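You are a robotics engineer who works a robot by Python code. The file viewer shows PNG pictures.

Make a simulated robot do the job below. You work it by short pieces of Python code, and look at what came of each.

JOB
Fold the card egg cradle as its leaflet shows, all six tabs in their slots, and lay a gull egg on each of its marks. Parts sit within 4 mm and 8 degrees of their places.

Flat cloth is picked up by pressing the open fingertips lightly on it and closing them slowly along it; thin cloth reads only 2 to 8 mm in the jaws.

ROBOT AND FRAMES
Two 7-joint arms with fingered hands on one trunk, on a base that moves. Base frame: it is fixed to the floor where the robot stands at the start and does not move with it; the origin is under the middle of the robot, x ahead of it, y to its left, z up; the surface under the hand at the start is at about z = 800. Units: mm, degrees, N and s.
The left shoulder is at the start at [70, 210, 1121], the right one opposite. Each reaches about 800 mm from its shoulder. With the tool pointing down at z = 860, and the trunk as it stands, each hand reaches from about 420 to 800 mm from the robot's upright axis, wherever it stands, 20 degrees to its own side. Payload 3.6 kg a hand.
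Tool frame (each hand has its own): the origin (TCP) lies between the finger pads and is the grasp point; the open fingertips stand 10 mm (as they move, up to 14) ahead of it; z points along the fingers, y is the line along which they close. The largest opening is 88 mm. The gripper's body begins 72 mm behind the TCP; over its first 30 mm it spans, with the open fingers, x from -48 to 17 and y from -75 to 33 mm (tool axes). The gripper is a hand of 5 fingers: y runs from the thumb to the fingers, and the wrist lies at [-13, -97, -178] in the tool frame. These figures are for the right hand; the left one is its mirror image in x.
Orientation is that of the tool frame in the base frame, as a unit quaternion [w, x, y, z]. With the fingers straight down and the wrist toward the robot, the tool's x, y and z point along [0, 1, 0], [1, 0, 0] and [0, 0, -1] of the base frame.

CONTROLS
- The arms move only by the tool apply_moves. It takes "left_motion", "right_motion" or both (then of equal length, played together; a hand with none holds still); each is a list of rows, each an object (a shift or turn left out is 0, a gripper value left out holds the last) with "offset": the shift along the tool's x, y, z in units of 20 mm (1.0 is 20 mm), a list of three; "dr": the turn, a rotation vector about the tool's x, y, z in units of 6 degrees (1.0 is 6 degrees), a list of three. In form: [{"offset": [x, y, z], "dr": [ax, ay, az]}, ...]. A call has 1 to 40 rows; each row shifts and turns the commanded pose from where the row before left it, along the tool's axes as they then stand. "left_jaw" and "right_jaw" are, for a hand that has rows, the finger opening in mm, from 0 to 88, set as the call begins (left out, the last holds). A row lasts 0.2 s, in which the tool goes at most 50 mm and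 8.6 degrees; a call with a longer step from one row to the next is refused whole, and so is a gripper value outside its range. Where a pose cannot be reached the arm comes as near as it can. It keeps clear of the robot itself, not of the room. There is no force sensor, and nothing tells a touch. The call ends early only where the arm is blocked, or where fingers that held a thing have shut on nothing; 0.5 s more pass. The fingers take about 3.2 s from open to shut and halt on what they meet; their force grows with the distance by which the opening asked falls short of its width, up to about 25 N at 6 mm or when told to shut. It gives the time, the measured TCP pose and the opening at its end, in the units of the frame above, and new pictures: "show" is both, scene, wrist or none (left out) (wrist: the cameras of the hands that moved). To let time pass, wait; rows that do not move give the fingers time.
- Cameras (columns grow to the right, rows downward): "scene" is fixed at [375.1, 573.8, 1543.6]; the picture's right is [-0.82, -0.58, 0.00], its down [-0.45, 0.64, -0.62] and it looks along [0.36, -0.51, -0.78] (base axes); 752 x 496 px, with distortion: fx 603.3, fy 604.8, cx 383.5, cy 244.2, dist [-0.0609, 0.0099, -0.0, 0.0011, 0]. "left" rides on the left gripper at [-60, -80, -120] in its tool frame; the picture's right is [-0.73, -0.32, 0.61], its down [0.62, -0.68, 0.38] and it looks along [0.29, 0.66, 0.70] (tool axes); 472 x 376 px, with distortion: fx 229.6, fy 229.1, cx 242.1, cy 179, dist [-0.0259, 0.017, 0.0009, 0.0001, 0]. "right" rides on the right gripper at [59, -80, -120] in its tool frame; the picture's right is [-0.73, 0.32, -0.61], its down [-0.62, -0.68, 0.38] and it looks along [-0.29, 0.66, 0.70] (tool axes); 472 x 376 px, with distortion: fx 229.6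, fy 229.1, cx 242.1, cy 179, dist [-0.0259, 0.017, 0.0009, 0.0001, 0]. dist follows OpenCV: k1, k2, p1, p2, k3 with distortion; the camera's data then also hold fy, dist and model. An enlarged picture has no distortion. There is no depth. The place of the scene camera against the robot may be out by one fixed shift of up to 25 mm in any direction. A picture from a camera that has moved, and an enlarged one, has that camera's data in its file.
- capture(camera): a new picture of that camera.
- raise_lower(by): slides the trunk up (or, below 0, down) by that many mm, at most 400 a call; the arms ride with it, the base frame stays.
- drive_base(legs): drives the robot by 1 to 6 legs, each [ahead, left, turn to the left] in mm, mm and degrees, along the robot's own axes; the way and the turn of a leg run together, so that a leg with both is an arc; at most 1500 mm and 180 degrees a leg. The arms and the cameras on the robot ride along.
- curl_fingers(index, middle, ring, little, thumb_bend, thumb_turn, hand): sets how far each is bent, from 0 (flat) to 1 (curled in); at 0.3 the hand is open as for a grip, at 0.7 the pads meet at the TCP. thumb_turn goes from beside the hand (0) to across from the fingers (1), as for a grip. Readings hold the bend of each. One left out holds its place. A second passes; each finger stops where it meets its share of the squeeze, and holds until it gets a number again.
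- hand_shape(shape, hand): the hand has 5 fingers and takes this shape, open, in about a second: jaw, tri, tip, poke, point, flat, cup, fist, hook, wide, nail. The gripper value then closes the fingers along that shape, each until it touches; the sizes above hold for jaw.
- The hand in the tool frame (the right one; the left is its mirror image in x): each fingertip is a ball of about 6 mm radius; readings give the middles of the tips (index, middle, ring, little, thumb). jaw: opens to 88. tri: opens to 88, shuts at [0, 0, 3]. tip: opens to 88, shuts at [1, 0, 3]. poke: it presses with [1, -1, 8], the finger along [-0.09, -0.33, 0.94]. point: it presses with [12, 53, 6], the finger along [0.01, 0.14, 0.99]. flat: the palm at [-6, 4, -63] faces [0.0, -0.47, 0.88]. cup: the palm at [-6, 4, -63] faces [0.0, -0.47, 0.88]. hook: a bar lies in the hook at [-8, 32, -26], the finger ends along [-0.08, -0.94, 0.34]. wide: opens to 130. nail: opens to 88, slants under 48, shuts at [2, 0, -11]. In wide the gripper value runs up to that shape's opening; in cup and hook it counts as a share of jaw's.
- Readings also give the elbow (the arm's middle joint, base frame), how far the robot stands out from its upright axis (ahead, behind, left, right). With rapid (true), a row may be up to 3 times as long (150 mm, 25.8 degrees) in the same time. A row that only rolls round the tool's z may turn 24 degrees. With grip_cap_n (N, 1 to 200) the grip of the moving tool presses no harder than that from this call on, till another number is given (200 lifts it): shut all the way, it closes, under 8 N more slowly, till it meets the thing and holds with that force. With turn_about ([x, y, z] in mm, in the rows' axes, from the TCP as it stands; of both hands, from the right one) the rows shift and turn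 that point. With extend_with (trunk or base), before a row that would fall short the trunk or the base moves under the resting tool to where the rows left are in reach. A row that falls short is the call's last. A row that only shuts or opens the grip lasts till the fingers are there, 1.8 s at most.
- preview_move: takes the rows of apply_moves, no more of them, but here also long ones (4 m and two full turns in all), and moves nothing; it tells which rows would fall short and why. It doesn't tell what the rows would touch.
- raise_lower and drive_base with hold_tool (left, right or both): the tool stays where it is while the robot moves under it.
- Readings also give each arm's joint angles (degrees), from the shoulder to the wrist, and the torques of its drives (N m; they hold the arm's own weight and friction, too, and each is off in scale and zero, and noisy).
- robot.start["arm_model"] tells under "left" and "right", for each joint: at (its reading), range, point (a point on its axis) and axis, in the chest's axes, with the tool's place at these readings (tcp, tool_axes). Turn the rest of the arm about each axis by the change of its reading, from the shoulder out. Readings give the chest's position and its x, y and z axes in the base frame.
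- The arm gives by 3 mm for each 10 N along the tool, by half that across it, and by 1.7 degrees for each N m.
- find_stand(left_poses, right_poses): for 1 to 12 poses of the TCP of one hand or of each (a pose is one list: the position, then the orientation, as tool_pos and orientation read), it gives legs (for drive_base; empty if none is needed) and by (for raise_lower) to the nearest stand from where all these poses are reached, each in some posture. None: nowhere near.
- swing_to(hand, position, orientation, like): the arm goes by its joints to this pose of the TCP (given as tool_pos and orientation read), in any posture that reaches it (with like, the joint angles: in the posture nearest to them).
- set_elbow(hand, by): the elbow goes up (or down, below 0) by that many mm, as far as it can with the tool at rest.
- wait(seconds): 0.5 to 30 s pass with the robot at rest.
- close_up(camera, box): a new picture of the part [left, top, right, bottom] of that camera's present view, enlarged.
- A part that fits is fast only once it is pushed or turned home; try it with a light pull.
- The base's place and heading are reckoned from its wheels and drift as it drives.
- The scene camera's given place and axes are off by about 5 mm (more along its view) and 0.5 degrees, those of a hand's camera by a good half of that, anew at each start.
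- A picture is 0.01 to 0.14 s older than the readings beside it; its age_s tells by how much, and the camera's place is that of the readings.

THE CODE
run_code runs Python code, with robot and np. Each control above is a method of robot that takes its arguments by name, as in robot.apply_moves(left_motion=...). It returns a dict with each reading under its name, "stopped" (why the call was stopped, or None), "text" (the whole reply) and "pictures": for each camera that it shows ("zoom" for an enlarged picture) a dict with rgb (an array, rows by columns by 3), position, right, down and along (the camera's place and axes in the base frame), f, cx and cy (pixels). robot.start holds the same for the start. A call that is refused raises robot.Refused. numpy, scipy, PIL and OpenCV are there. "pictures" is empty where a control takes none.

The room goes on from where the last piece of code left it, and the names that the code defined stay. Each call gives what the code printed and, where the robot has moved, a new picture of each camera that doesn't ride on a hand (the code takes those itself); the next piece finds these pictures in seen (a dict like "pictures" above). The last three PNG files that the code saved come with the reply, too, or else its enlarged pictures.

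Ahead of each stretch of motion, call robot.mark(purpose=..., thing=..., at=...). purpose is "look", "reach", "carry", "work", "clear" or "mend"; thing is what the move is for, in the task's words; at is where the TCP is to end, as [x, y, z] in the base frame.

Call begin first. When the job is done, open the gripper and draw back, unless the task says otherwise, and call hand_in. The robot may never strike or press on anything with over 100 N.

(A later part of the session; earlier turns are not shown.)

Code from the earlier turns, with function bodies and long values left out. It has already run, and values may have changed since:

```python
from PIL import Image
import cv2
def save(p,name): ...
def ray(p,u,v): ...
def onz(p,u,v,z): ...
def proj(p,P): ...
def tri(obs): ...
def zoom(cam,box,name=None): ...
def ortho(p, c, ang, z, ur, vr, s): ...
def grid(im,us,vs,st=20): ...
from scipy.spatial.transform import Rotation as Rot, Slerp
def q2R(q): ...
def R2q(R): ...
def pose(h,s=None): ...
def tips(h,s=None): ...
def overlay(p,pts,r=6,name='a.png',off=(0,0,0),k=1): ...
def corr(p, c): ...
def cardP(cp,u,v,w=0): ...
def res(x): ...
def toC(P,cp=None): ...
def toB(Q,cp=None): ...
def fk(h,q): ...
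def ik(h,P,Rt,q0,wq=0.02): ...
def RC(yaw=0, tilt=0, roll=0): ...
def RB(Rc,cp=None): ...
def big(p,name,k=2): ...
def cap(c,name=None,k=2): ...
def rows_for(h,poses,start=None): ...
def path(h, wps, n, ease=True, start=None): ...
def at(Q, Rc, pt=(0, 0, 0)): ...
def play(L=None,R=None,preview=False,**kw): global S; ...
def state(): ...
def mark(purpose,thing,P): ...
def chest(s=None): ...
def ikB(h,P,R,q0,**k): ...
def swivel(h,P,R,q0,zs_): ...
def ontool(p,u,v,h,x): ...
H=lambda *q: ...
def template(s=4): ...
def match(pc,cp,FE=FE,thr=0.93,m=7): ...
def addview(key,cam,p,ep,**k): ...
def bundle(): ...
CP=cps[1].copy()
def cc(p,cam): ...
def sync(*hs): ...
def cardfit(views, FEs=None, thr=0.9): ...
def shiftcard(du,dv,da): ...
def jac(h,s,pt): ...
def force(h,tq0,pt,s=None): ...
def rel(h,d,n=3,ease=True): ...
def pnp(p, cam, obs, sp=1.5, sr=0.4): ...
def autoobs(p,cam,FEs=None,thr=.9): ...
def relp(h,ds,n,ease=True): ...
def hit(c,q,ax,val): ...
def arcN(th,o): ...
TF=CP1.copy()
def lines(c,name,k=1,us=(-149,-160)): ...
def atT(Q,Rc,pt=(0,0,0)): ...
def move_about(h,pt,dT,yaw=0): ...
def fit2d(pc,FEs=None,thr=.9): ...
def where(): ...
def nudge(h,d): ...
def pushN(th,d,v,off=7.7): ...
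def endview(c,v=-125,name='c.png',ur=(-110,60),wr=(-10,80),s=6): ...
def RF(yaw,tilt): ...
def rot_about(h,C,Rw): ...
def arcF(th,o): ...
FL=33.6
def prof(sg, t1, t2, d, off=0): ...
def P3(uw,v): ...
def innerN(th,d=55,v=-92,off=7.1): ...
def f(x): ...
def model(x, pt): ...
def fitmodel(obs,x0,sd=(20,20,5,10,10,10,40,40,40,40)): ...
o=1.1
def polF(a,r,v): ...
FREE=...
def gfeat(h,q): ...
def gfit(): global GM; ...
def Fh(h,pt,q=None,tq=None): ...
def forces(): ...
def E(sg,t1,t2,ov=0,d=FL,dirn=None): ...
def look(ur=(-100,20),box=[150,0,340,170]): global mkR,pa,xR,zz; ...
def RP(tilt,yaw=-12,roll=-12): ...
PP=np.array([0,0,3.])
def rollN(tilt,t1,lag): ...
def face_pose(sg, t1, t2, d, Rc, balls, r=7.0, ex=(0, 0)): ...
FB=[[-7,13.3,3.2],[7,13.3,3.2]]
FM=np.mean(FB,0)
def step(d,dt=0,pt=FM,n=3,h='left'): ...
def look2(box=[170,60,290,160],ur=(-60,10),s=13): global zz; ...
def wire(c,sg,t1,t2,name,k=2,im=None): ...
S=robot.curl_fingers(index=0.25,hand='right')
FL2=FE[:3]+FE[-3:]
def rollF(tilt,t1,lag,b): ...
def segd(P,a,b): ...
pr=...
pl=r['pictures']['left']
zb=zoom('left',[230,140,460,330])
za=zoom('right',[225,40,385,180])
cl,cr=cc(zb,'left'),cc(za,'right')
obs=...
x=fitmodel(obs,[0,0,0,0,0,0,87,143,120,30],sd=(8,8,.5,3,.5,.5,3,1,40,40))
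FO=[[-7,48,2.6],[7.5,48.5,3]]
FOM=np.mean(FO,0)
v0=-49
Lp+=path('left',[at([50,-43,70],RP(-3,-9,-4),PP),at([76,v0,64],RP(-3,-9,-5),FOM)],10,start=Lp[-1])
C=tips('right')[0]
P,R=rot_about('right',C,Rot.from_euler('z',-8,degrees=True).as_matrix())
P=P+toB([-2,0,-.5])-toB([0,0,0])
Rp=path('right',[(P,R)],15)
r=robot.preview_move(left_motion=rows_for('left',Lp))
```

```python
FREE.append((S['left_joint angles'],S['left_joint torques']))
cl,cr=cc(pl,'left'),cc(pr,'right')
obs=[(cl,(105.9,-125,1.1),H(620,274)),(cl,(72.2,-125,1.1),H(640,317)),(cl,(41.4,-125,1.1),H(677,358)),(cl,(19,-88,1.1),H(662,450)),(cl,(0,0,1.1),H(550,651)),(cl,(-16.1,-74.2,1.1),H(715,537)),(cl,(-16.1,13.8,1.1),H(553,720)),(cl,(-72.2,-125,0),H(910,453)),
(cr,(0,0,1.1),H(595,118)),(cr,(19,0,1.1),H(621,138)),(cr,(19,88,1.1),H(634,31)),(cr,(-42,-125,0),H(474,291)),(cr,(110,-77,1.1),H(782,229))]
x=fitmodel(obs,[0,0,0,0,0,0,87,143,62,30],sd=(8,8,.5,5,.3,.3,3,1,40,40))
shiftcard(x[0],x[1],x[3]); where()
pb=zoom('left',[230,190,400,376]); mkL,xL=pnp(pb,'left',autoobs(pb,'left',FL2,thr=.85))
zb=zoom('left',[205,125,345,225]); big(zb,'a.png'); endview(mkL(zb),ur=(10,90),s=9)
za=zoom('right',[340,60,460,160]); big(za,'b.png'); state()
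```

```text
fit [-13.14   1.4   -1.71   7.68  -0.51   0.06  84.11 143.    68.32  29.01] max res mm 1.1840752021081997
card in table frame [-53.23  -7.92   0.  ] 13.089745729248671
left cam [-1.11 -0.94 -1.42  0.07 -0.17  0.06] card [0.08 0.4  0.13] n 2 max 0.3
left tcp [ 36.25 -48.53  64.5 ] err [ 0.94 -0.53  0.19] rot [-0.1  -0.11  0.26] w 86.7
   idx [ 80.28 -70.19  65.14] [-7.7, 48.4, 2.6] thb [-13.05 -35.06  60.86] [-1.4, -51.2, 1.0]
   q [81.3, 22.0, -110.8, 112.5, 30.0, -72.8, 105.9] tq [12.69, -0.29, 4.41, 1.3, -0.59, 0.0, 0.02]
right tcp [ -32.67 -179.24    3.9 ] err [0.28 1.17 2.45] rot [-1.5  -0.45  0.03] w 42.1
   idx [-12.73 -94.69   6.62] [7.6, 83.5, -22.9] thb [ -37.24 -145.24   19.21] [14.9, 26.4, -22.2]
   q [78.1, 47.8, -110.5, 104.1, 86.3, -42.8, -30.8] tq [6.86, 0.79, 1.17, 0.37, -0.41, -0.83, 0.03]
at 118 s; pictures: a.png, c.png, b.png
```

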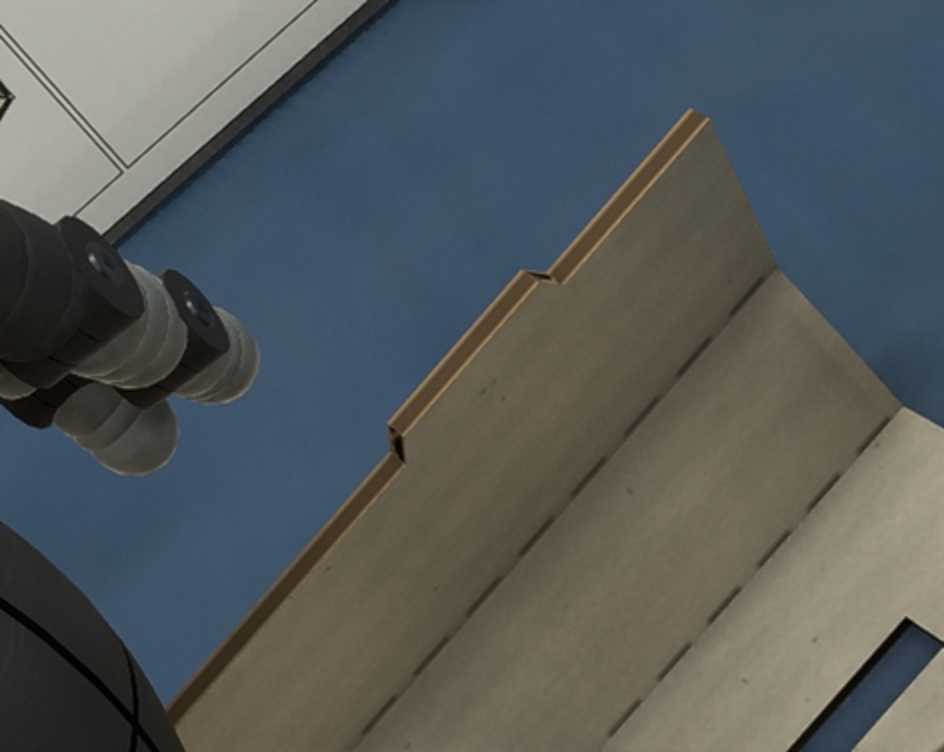

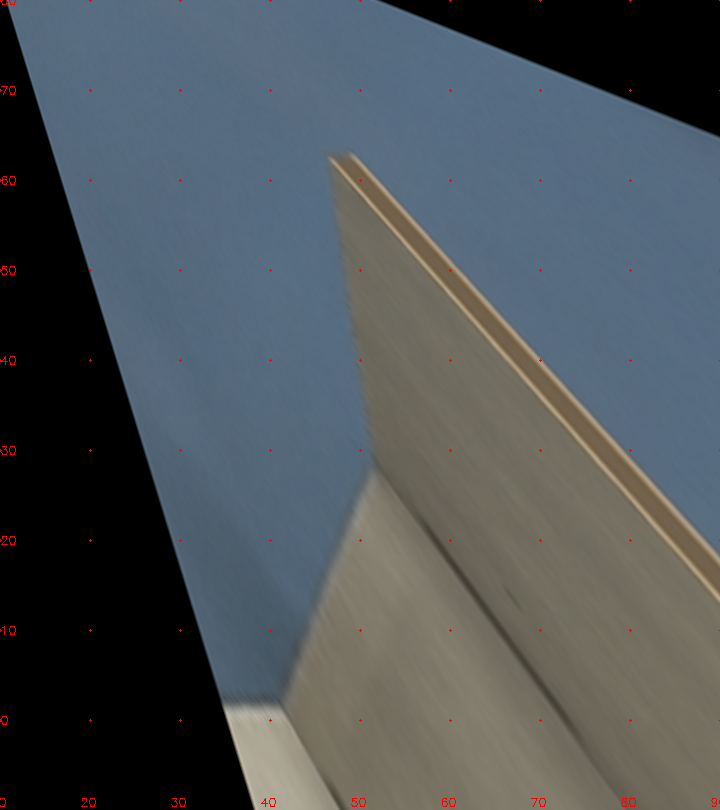

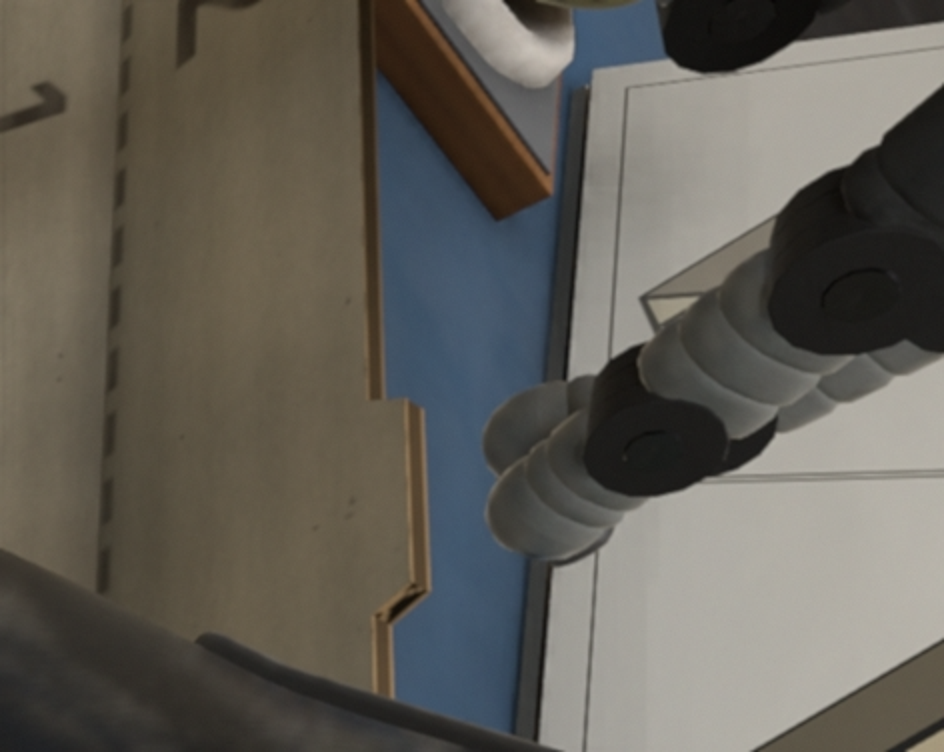

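```python
import inspect
print(FO,FOM,FB,FM,v0,o,CP,TF)
state()
```

```text
[[-7, 48, 2.6], [7.5, 48.5, 3]] [ 0.25 48.25  2.8 ] [[-7, 13.3, 3.2], [7, 13.3, 3.2]] [ 0.  13.3  3.2] -49 1.1 [636.08 104.68 801.6   -4.06   1.02] [689.27  96.55 801.6  -17.15   1.02]
left tcp [ 36.25 -48.53  64.5 ] err [ 0.94 -0.53  0.19] rot [-0.1  -0.11  0.26] w 86.7
   idx [ 80.28 -70.19  65.14] [-7.7, 48.4, 2.6] thb [-13.05 -35.06  60.86] [-1.4, -51.2, 1.0]
   q [81.3, 22.0, -110.8, 112.5, 30.0, -72.8, 105.9] tq [12.69, -0.29, 4.41, 1.3, -0.59, 0.0, 0.02]
right tcp [ -32.67 -179.24    3.9 ] err [0.28 1.17 2.45] rot [-1.5  -0.45  0.03] w 42.1
   idx [-12.73 -94.69   6.62] [7.6, 83.5, -22.9] thb [ -37.24 -145.24   19.21] [14.9, 26.4, -22.2]
   q [78.1, 47.8, -110.5, 104.1, 86.3, -42.8, -30.8] tq [6.86, 0.79, 1.17, 0.37, -0.41, -0.83, 0.03]
at 118 s; pictures: none, as the robot has not moved
```

```python
pl=cap('left','a.png'); pr=cap('right','b.png'); ps=cap('scene','c.png')
```

```text
at 118 s; pictures: a.png, b.png, c.png
```

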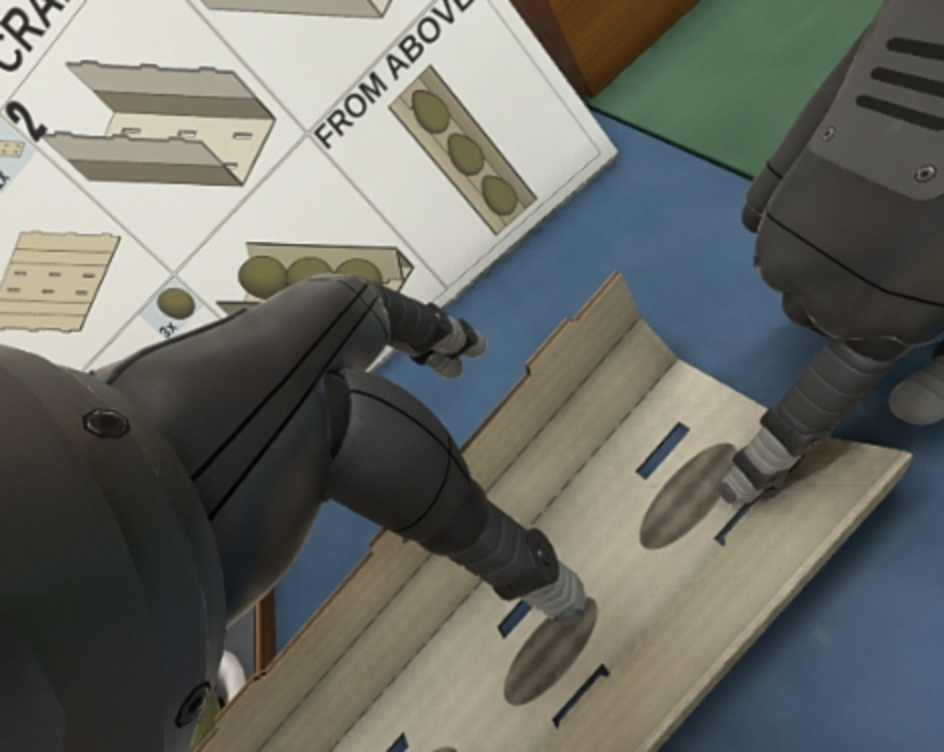

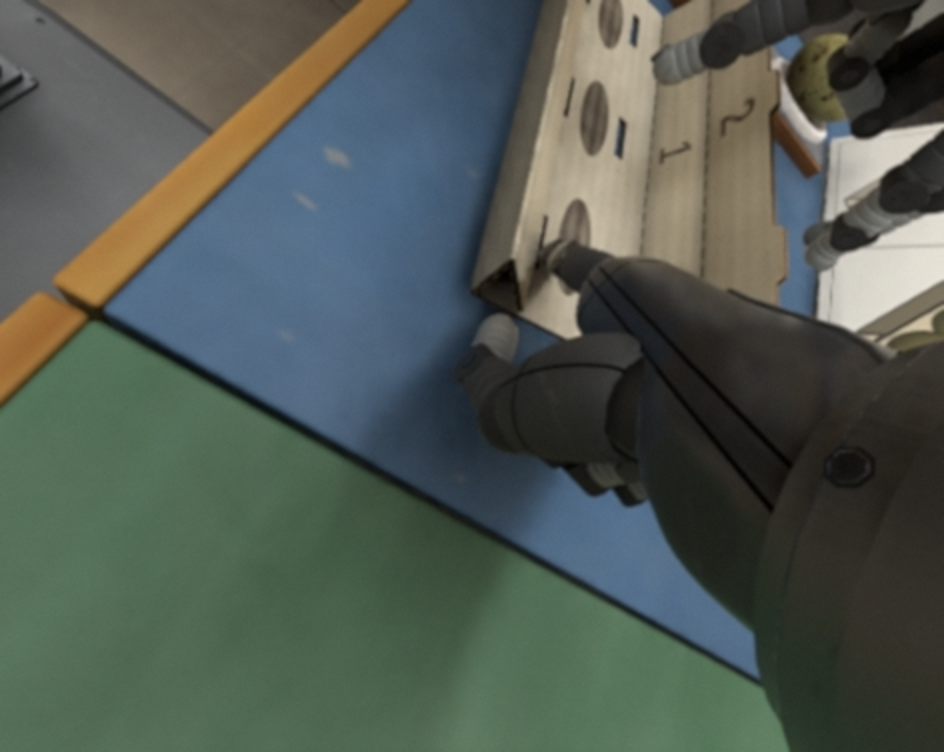

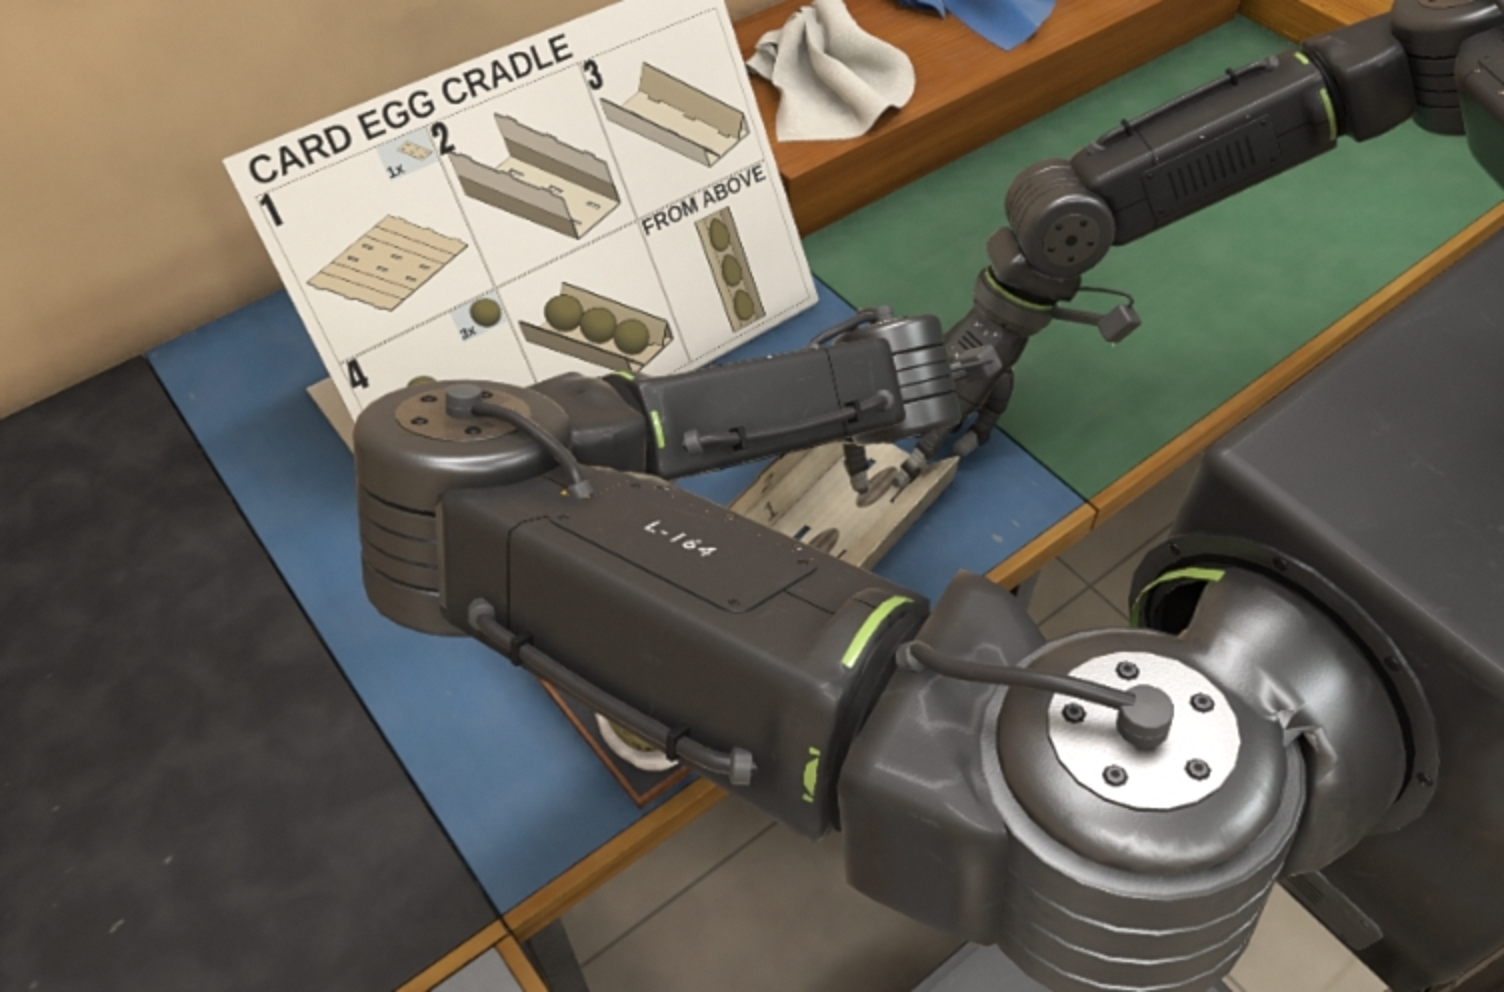

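```python
v0=-47
def padpose(t1,t2,tilt,yaw=-12,roll=-6,ex=(0,0),d=None):
    A=t1+t2
    if d is None: d=33-5.85*np.radians(max(0,A-115)+(tilt+6))
    return face_pose(1,t1,t2,d,RP(tilt,yaw,roll),FO,r=7.0,ex=ex)
W0=at([61,v0,64.5],RP(-6,-12,-6),FOM)
W1=at([56.5,v0,64.5],RP(-6,-12,-6),FOM)
seq=[(80,35,-6),(94,45,-5),(107,59,-4),(108,70,-3),(104,81,-2),(100,92,-1),(96,104,0),(93,116,1),(91,128,2)]
WS=[padpose(*s) for s in seq]
for s,w in zip(seq,WS):
    print(s,toC(w[0]+w[1]@FOM),[toC(w[0]+w[1]@np.array(b)) for b in FO],'thumb',toC(w[0]+w[1]@np.array([-1.4,-51,1])),'cam',toC(w[0]+w[1]@np.array([-66,-93,-134])))
p,R=pose('right'); print('right wrist',toC(p+R@np.array([-13,-97,-178])),'cam',toC(p+R@np.array([66,-93,-134])))
play([W0,W1]+WS,preview=True)
print(forces())
```

```text
(80, 35, -6) [ 40.85 -47.    64.07] [array([ 39.02, -53.98,  64.84]), array([ 42.68, -40.02,  63.3 ])] thumb [-56.2  -27.79  55.84] cam [-122.17  -68.09  190.7 ]
(94, 45, -5) [ 21.89 -47.    56.73] [array([ 20.08, -53.98,  57.53]), array([ 23.71, -40.02,  55.93])] thumb [-75.29 -27.79  50.2 ] cam [-138.89  -68.09  186.18]
(107, 59, -4) [  8.18 -47.    43.61] [array([  6.38, -53.98,  44.44]), array([  9.99, -40.02,  42.78])] thumb [-89.1  -27.79  38.77] cam [-150.31  -68.09  175.85]
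(108, 70, -3) [  6.69 -47.    38.34] [array([  4.91, -53.98,  39.2 ]), array([  8.48, -40.02,  37.47])] thumb [-90.66 -27.79  35.2 ] cam [-149.47  -68.09  173.32]
(104, 81, -2) [  8.65 -47.    36.  ] [array([  6.87, -53.98,  36.9 ]), array([ 10.42, -40.02,  35.11])] thumb [-88.75 -27.79  34.56] cam [-145.14  -68.09  173.69]
(100, 92, -1) [ 10.95 -47.    33.61] [array([  9.19, -53.98,  34.54]), array([ 12.7 , -40.02,  32.68])] thumb [-86.46 -27.79  33.87] cam [-140.41  -68.09  173.97]
(96, 104, 0) [ 13.66 -47.    30.81] [array([ 11.92, -53.98,  31.76]), array([ 15.4 , -40.02,  29.85])] thumb [-83.72 -27.79  32.77] cam [-135.23  -68.09  173.78]
(93, 116, 1) [ 16.36 -47.    27.67] [array([ 14.64, -53.98,  28.65]), array([ 18.08, -40.02,  26.68])] thumb [-80.97 -27.79  31.33] cam [-130.01  -68.09  173.22]
(91, 128, 2) [ 19.14 -47.    24.41] [array([ 17.43, -53.98,  25.43]), array([ 20.84, -40.02,  23.4 ])] thumb [-78.12 -27.79  29.77] cam [-124.67  -68.09  172.5 ]
right wrist [ -38.35 -232.96  199.72] cam [-115.03 -214.31  155.39]
every row is in reach
left fingertips at the last pose, as now bent (base frame): [[650.0, 48.0, 826.0], [655.0, 62.0, 823.0], [608.0, 96.0, 872.0], [610.0, 107.0, 877.0], [556.0, 83.0, 829.0]]
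F left [-0.29  0.36  1.01] F right [0.37 0.12 9.75]
None
at 118 s; pictures: scene
```

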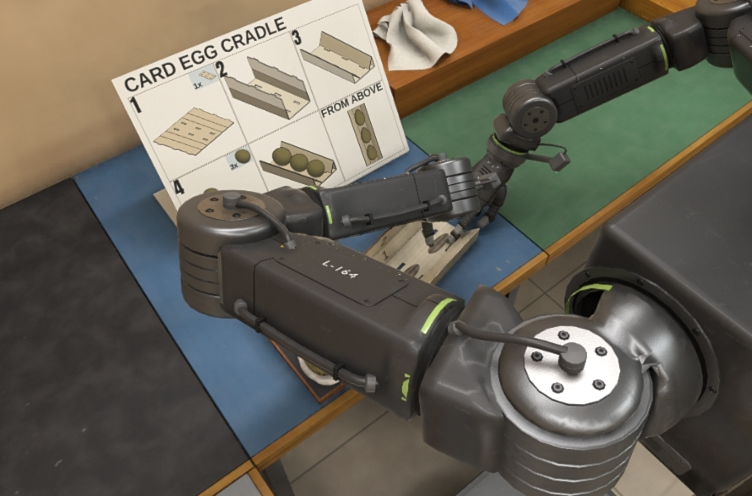

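```python
W0=at([62,v0,62.8],RP(-6,-10,-5),FOM)
W1=at([54,v0,62.8],RP(-6,-10,-5),FOM)
WS=[padpose(*s,yaw=-10,roll=-5,ex=(-1.2,-1.7)) for s in seq]
mark('work','far flap of the egg cradle',WS[2][0])
play(path('left',[W0,W1]+WS[:3],14))
forces()
pl=cap('left','a.png'); pr=cap('right','b.png')
wire(cc(pl,'left'),1,107,59,'a.png'); _=endview(cc(pl,'left'),ur=(-60,70))
```

```text
left tcp [-39.96 -38.51  42.4 ] err [0.67 0.12 1.05] rot [-0.49  0.11  0.19] w 87.7
   idx [  8.98 -54.94  44.81] [-7.4, 51.1, 2.1] thb [-88.64 -28.87  36.87] [1.0, -49.9, 1.6]
   q [91.7, 6.6, -128.8, 121.3, 32.5, -81.4, 138.0] tq [10.49, -0.96, 3.01, 1.23, -0.07, 0.16, 0.01]
right tcp [ -32.86 -179.46    3.8 ] err [0.1  0.96 2.35] rot [-1.5  -0.45  0.03] w 42.7
   idx [-12.92 -94.9    6.52] [7.6, 83.5, -22.9] thb [ -37.43 -145.45   19.11] [14.9, 26.4, -22.2]
   q [78.3, 47.9, -110.4, 104.3, 86.5, -43.1, -30.7] tq [7.75, 1.04, 1.05, 0.58, -0.35, -0.81, -0.07]
F left [1.04 0.49 4.14] F right [1.12 0.88 8.09]
at 122 s; pictures: scene, b.png, a.png, c.png
```

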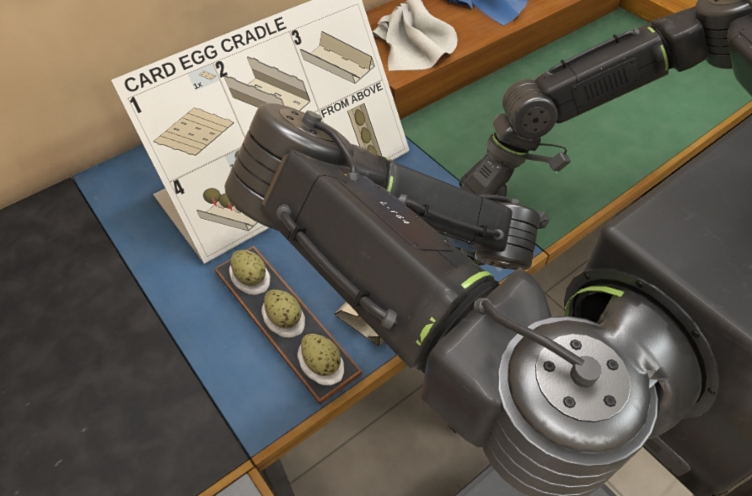

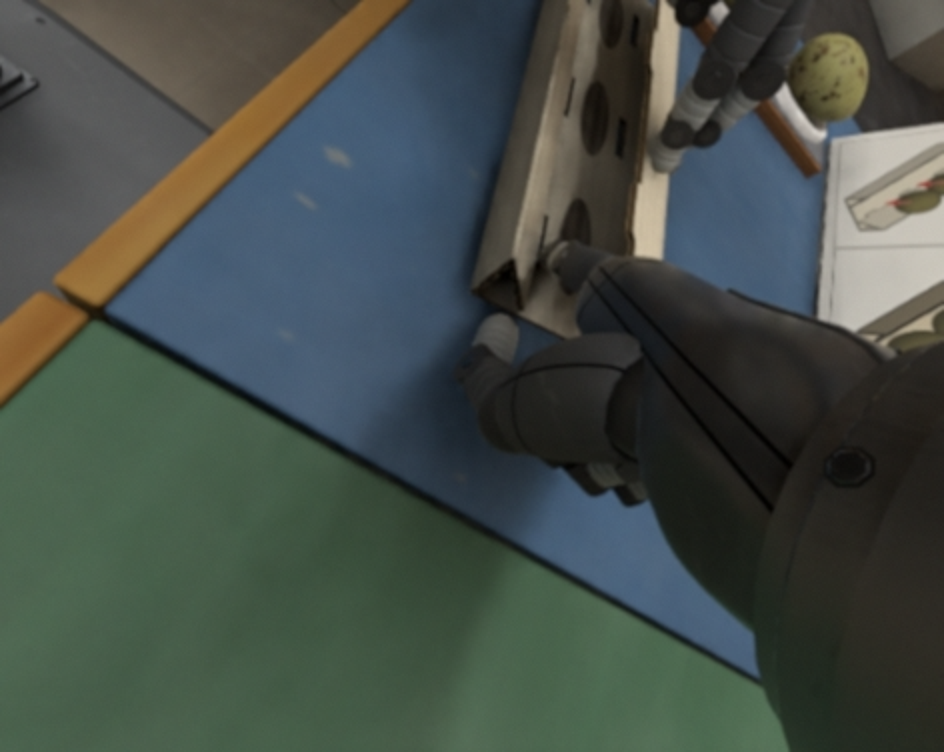

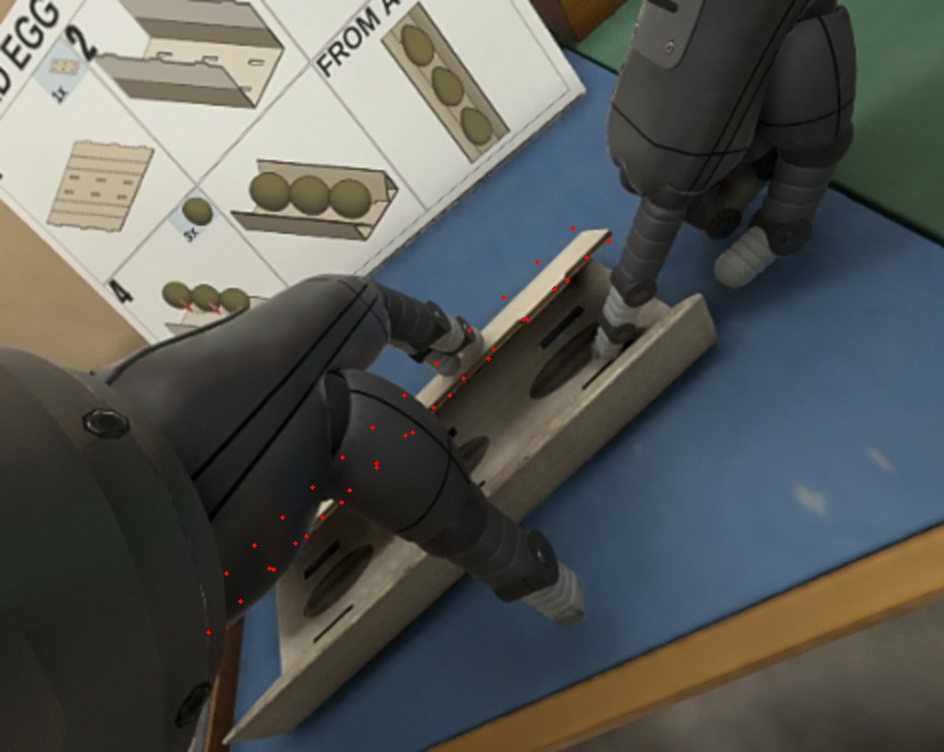

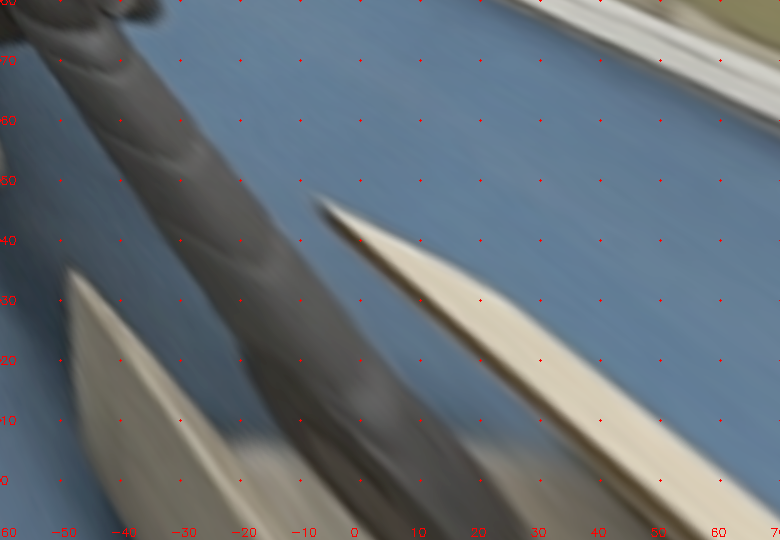

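```python
zl=zoom('left',[230,95,370,205],'a.png')
zs=zoom('scene',[320,285,410,345],'b.png')
zr=zoom('right',[230,0,400,170],'c.png')
obs=autoobs(pl,'left'); print(obs)
try:
    mk,x=pnp(pl,'left',obs); print(x)
except Exception as e: print(e)
```

```text
[((np.float64(19.011868703553183), np.float64(-87.90433916696632), 2), array([280.57, 162.92]))]
left cam [-0.04  0.01  0.01 -0.   -0.01 -0.  ] card [-0.72 -1.7  -0.41] n 1 max 0.0
[-0.04  0.01  0.01 -0.   -0.01 -0.   -0.72 -1.7  -0.41]
at 122 s; pictures: a.png, b.png, c.png
```

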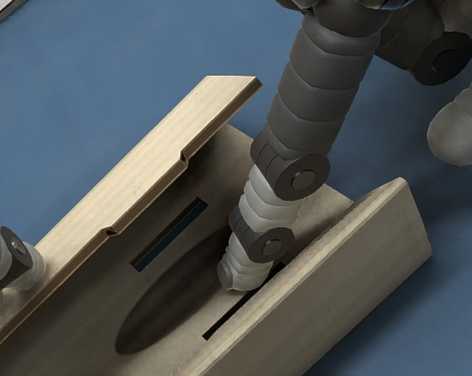

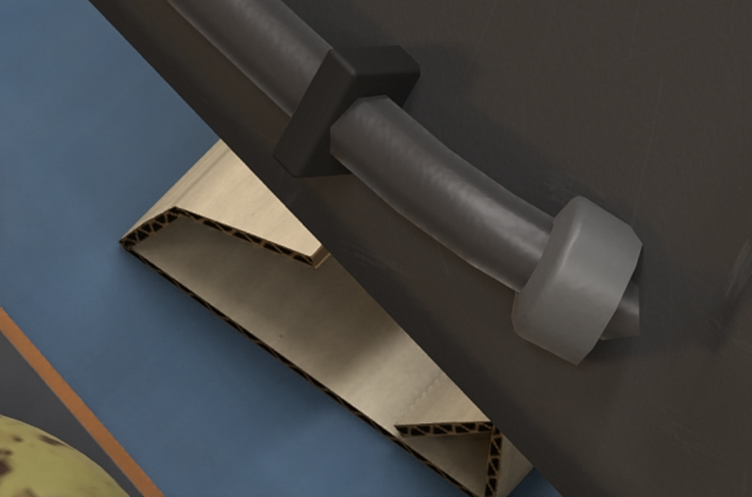

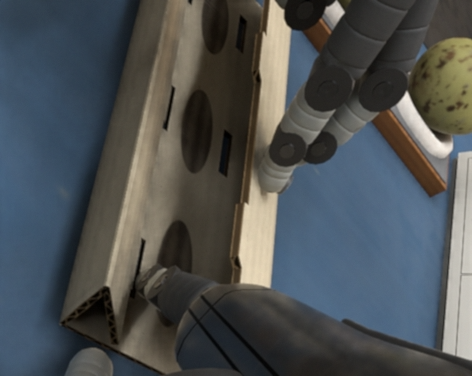

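```python
c=cc(zs,'scene')
for q in [(122,243),(177,211),(314,263),(495,427),(398,429),(490,497)]: print(hit(c,q,1,125))
_=endview(c,v=125,ur=(-60,70),name='b.png')
c=cc(zl,'left')
for q in [(206,76),(256,77),(262,84),(400,178),(433,255)]: print(hit(c,q,1,-125))
for q in [(198,197),(208,206),(130,264),(139,272)]: print(hit(c,q,2,2))
```

```text
[ 41.59 125.     1.48]
[ 26.74 125.    26.54]
[ -4.95 125.    41.49]
[-43.99 125.    29.38]
[-22.32 125.     5.32]
[-42.71 125.     4.47]
[  22.91 -125.     29.47]
[  -7.87 -125.     44.22]
[  -8.88 -125.     42.33]
[ -46.88 -125.     33.46]
[ -46.06 -125.      2.94]
[  19.61 -103.09    2.  ]
[  14.21 -102.83    2.  ]
[ 19.35 -75.43   2.  ]
[ 14.45 -75.67   2.  ]
at 122 s; pictures: b.png
```

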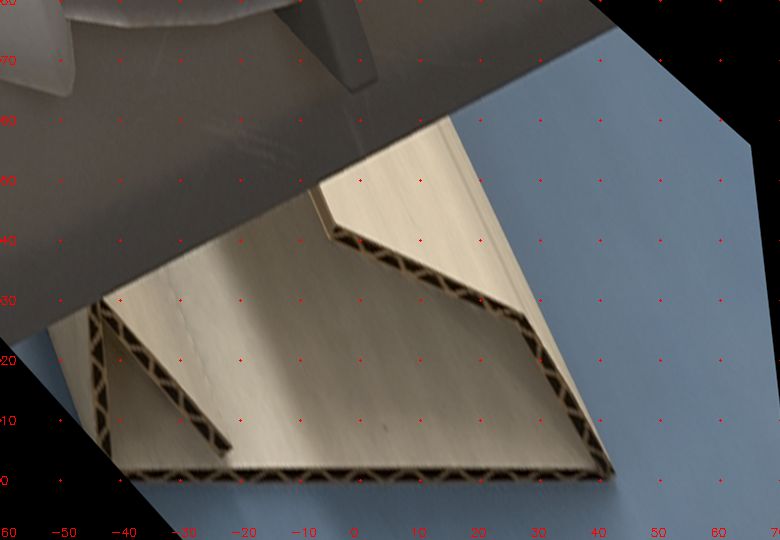

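```python
def ev(name='b.png'):
    global zs
    zs=zoom('scene',[320,285,410,345]); return endview(cc(zs,'scene'),v=125,ur=(-60,70),name=name)
def ballsC(): return toC(tips('left')[:2])
def evb(name='b.png'):
    im=ev(None)
    for b in ballsC(): cv2.circle(im,(int((b[0]+60)*6),int((80-b[2])*6)),35,(0,255,0),1)
    Image.fromarray(im).save(name); print(ballsC())
print(ballsC())
L=step([0,0,-6],dt=-1.5,pt=FOM,n=3)
mark('work','far flap of the egg cradle',L[-1][0])
play(L); forces()
evb(); zl=zoom('left',[200,95,370,225],'a.png'); zr=zoom('right',[230,0,400,170],'c.png')
```

```text
[[  8.98 -54.94  44.81]
 [ 11.34 -40.69  42.13]]
left tcp [-40.7  -37.96  35.1 ] err [-0.1   0.67  0.99] rot [-0.4  -0.07  0.21] w 87.6
   idx [  6.91 -54.76  39.26] [-8.0, 50.0, 1.5] thb [-89.23 -28.31  28.37] [1.0, -49.9, 1.6]
   q [91.9, 4.0, -131.9, 120.2, 31.1, -81.2, 141.5] tq [10.23, -0.53, 2.55, 0.71, 0.08, 0.06, 0.0]
right tcp [ -32.86 -179.36    3.9 ] err [0.09 1.06 2.45] rot [-1.5  -0.45  0.03] w 42.7
   idx [-12.92 -94.8    6.62] [7.6, 83.5, -22.9] thb [ -37.43 -145.35   19.21] [14.9, 26.4, -22.2]
   q [78.1, 47.7, -110.5, 104.0, 86.4, -42.8, -30.8] tq [7.3, 1.05, 0.94, 0.66, -0.35, -0.77, -0.04]
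F left [-0.06  0.14  5.62] F right [0.86 0.25 8.94]
[[  6.91 -54.76  39.26]
 [  9.4  -40.69  35.8 ]]
at 123 s; pictures: scene, b.png, a.png, c.png
```

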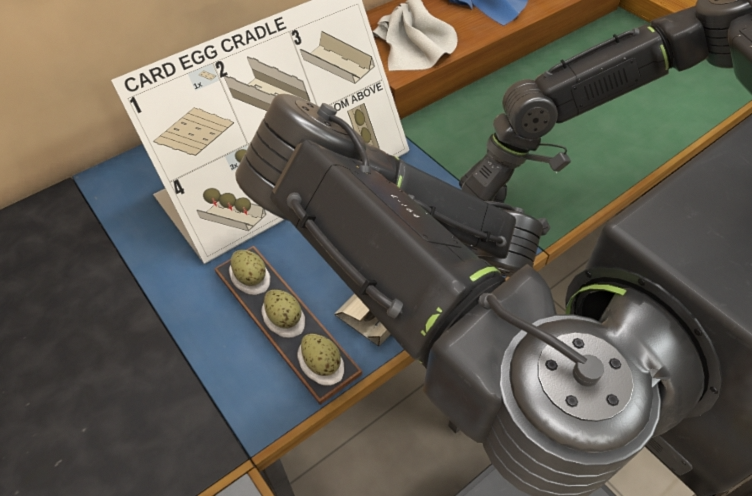

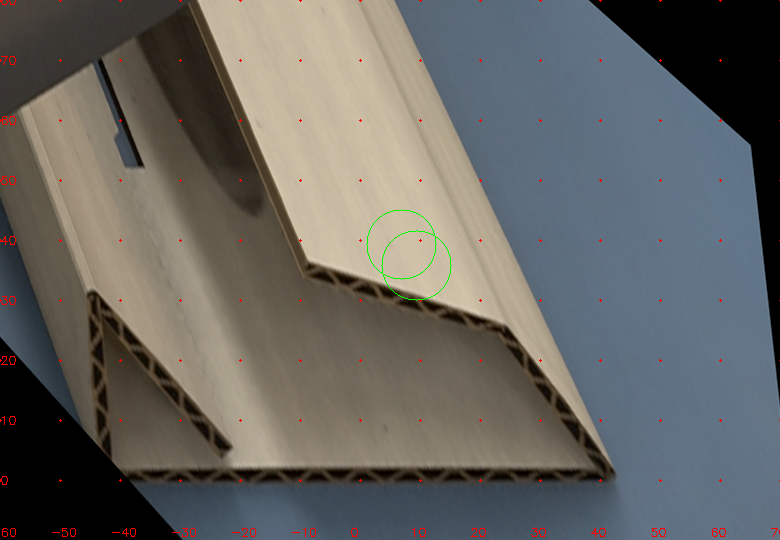

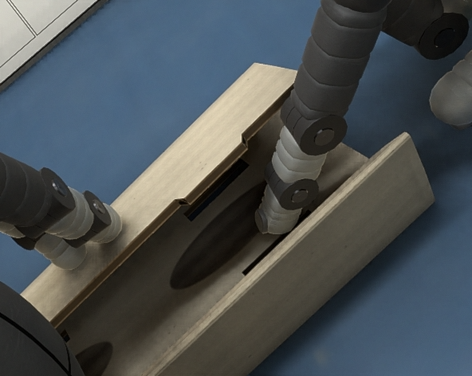

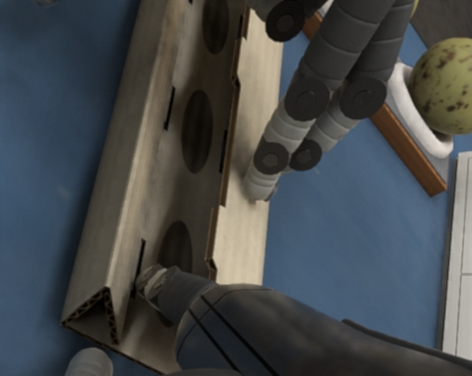

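```python
def FP(op): return np.array([0,13.3+(op-15)*(48.25-13.3)/73,3.0])
def TP(op): return np.array([0,-(14.4+(op-15)*(50-14.4)/73),2.7])
W=at([6.5,v0,43.5],RP(0,-12,-5),FP(62))
L=path('left',[W],5,ease=False)
play(L,preview=True)
W2=at([7.5,v0,43.5],RP(0,-12,-5),FP(8))
play([W,W2],preview=True)
```

```text
every row is in reach
left fingertips at the last pose, as now bent (base frame): [[650.0, 46.0, 844.0], [654.0, 60.0, 842.0], [606.0, 93.0, 890.0], [607.0, 103.0, 895.0], [556.0, 81.0, 845.0]]
every row is in reach
left fingertips at the last pose, as now bent (base frame): [[676.0, 38.0, 844.0], [680.0, 53.0, 842.0], [631.0, 86.0, 890.0], [633.0, 96.0, 895.0], [582.0, 74.0, 844.0]]
at 123 s; pictures: scene
```

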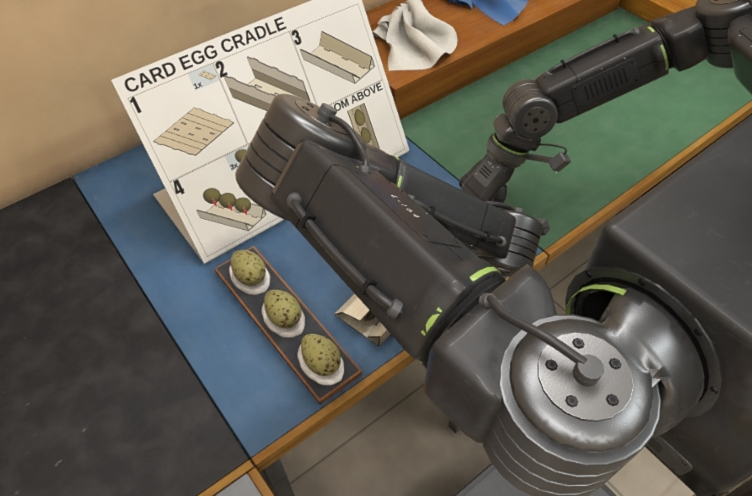

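```python
W=at([6.0,v0,43.0],RP(0,-12,-4),FP(62))
L=path('left',[W],5,ease=False)
mark('work','far flap of the egg cradle',W[0])
play(L,left_jaw=62); forces(); evb(); zr=zoom('right',[230,0,400,170],'c.png')
```

```text
left tcp [-29.81 -37.38  46.2 ] err [-0.83  1.97  0.21] rot [-0.22  0.1   0.05] w 64.5
   idx [  5.95 -53.4   43.5 ] [-8.0, 38.3, 3.4] thb [-66.81 -29.73  42.76] [0.0, -37.8, 3.3]
   q [95.2, 7.7, -129.5, 119.2, 37.2, -72.9, 134.1] tq [11.99, 0.24, 2.82, 0.57, -0.23, 0.03, -0.01]
right tcp [ -32.86 -179.46    3.9 ] err [0.1  0.96 2.45] rot [-1.5  -0.45  0.03] w 42.7
   idx [-12.92 -94.9    6.62] [7.6, 83.5, -22.9] thb [ -37.43 -145.45   19.21] [14.9, 26.4, -22.2]
   q [78.1, 47.7, -110.5, 104.0, 86.3, -42.8, -30.8] tq [7.4, 0.53, 1.15, 0.35, -0.32, -0.8, -0.06]
F left [-0.25  0.46  3.77] F right [0.79 0.29 8.86]
[[  5.95 -53.4   43.5 ]
 [  7.5  -38.47  43.38]]
at 125 s; pictures: scene, b.png, c.png
```

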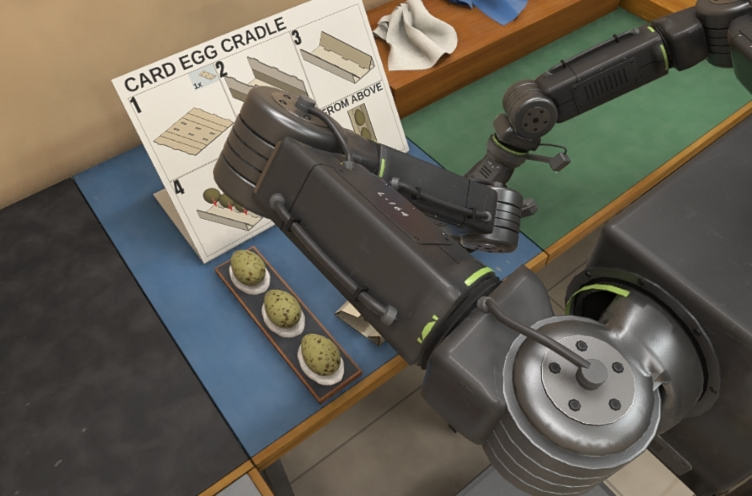

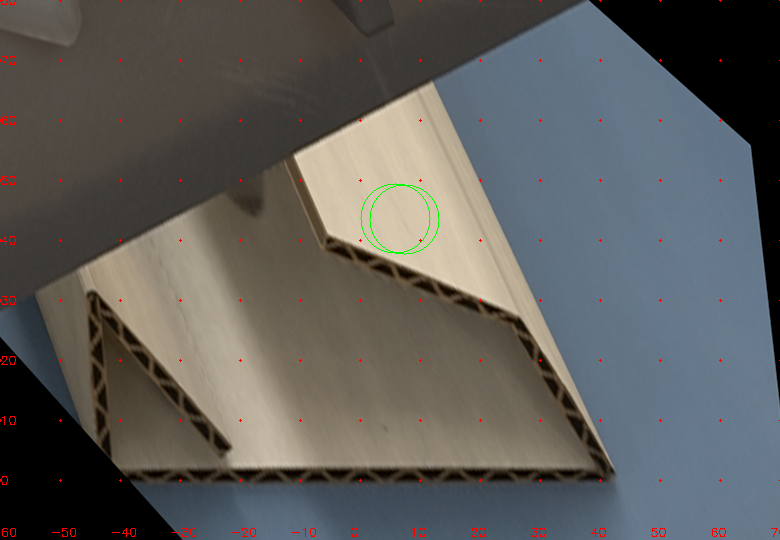

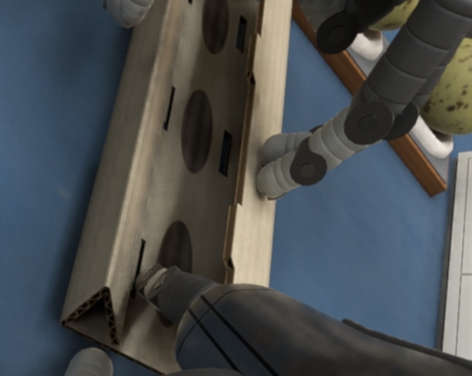

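```python
W=at([8.5,v0,42.5],RP(-1,-10,-3),FP(7))
L=path('left',[W],9,ease=False)+[W]
mark('work','far flap of the egg cradle',W[0])
play(L,left_jaw=7); forces(); evb(); zr=zoom('right',[230,0,400,170],'c.png'); pl=cap('left','a.png')
```

```text
left tcp [ -1.48 -45.2   46.  ] err [-0.63  0.    0.67] rot [-0.22  0.28  0.14] w 7.4
   idx [  5.44 -53.37  43.57] [-6.7, 8.2, 2.9] thb [-14.63 -42.99  42.62] [0.0, -13.4, 3.1]
   q [95.5, 6.9, -129.6, 113.8, 39.6, -71.0, 131.6] tq [12.35, 0.3, 3.01, 1.02, -0.06, -0.16, -0.02]
right tcp [ -32.76 -179.45    3.9 ] err [0.2  0.96 2.45] rot [-1.5  -0.45  0.03] w 42.7
   idx [-12.82 -94.9    6.62] [7.6, 83.5, -22.9] thb [ -37.33 -145.44   19.21] [14.9, 26.4, -22.2]
   q [77.9, 47.6, -110.6, 103.9, 86.2, -42.7, -30.8] tq [7.48, 0.65, 0.97, 0.29, -0.32, -0.76, -0.01]
F left [ 1.23 -1.45  1.08] F right [0.5  0.12 9.23]
[[  5.44 -53.37  43.57]
 [  8.97 -39.37  43.16]]
at 127 s; pictures: scene, b.png, c.png, a.png
```

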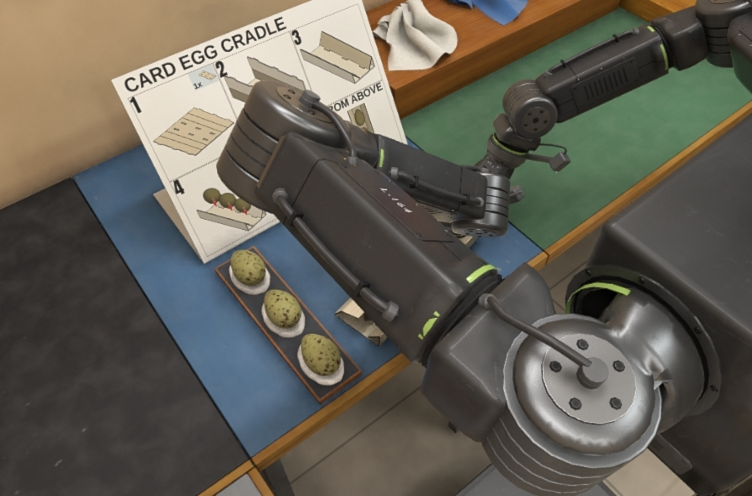

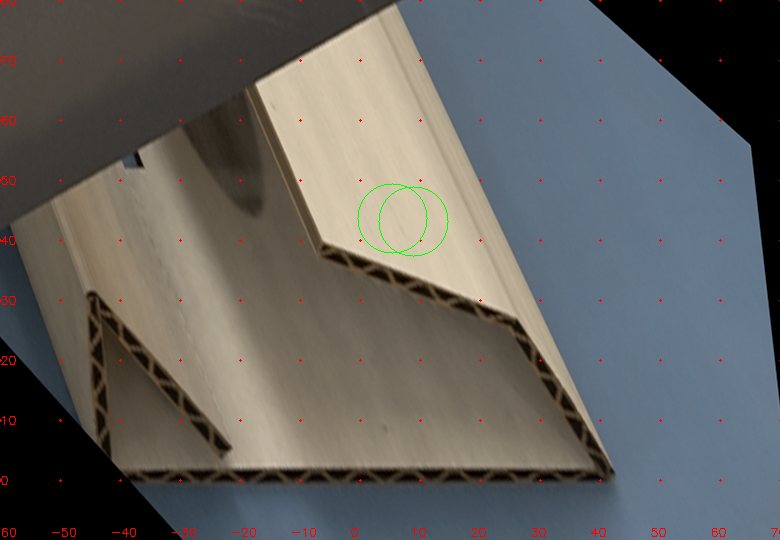

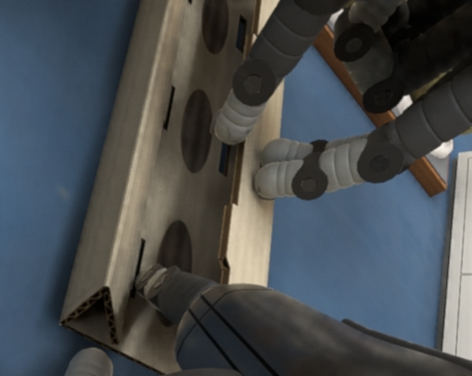

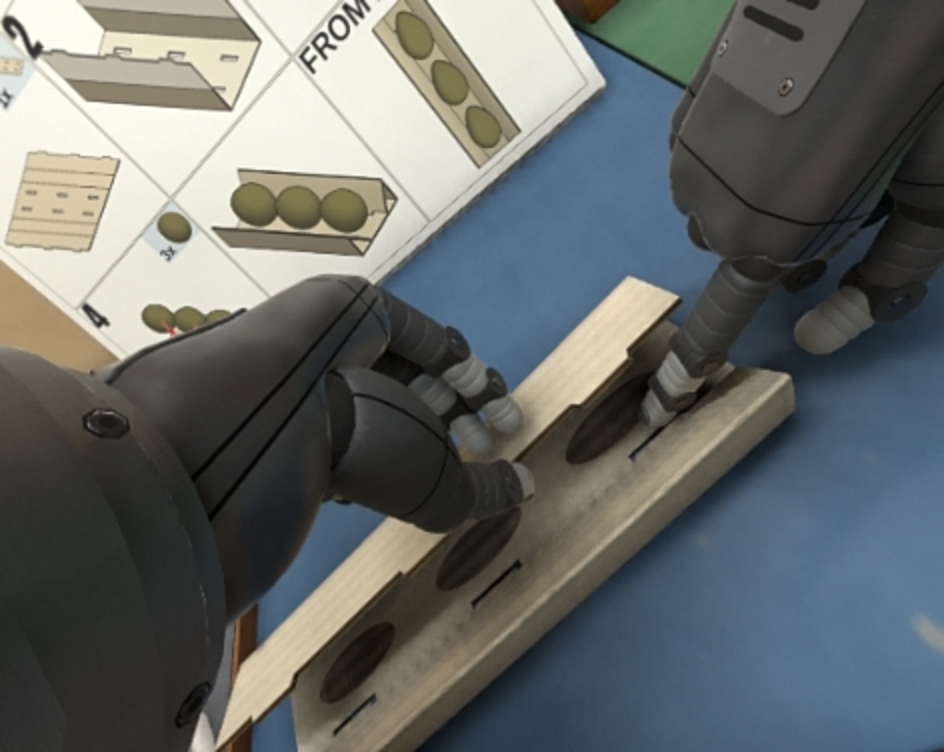

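```python
TH7=np.array([0,-13.4,3.1]); vT=-43
def edgepose(t1,t2,h,tilt=None,ex=(0,0),yaw=-10,roll=-3):
    if tilt is None: tilt=-(t1+t2-180+np.degrees(np.arcsin((7-h)/21.5)))
    q=prof(1,t1,t2,FL+np.sqrt(5.85**2-max(h-1.1,0)**2),-h)+np.array(ex)
    return at(P3(q,vT),RP(tilt,yaw,roll),TH7)
def evb(name='b.png'):
    im=ev(None); B=toC(tips('left')[[0,1,4]])
    for b in B: cv2.circle(im,(int((b[0]+60)*6),int((80-b[2])*6)),35,(0,255,0),1)
    Image.fromarray(im).save(name); print(B)
WS=[edgepose(122,37,0,tilt=-1,ex=(0.5,0.5)),edgepose(115,53,1,ex=(1.5,0)),edgepose(109,68,1.5,ex=(2,-.5))]
more=[edgepose(103,85,2,ex=(2,-1)),edgepose(98,100,3,ex=(2,-1))]
for w in WS+more: print(toC(w[0]+w[1]@TH7),toC(w[0]+w[1]@np.array([0,8.5,3])),'cam',toC(w[0]+w[1]@np.array([-66,-93,-134])))
t=robot.preview_move(left_motion=rows_for('left',WS+more))['text']; print(t)
if t.startswith('every'):
    mark('work','far flap of the egg cradle',WS[-1][0])
    play(path('left',WS,8)); forces(); evb(); zr=zoom('right',[230,0,400,170],'c.png'); pl=cap('left','a.png')
```

```text
[-10.33 -43.    41.15] [ 11.23 -46.8   41.62] cam [-101.36  -87.02  179.95]
[ -7.64 -43.    37.45] [ 13.86 -46.8   39.13] cam [-106.29  -87.02  170.94]
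[ -5.14 -43.    32.52] [ 15.95 -46.8   37.03] cam [-120.6   -87.02  151.76]
[ -2.07 -43.    25.83] [ 17.97 -46.8   33.81] cam [-135.85  -87.02  124.08]
[  1.65 -43.    20.57] [ 20.52 -46.8   31.02] cam [-143.49  -87.02  101.09]
left hand would fall short: row 5 (row 5: joint 3, 6 at its end (1 is at the shoulder); short by 5.0 mm and 8.0 degrees; another posture of the arm reaches the last pose; with extend_with the robot looks for a place from which the rows are in reach)
left fingertips at the last pose, as now bent (base frame): [[651.0, 50.0, 830.0], [655.0, 64.0, 831.0], [622.0, 84.0, 868.0], [622.0, 95.0, 872.0], [635.0, 61.0, 820.0]]
at 127 s; pictures: scene
```

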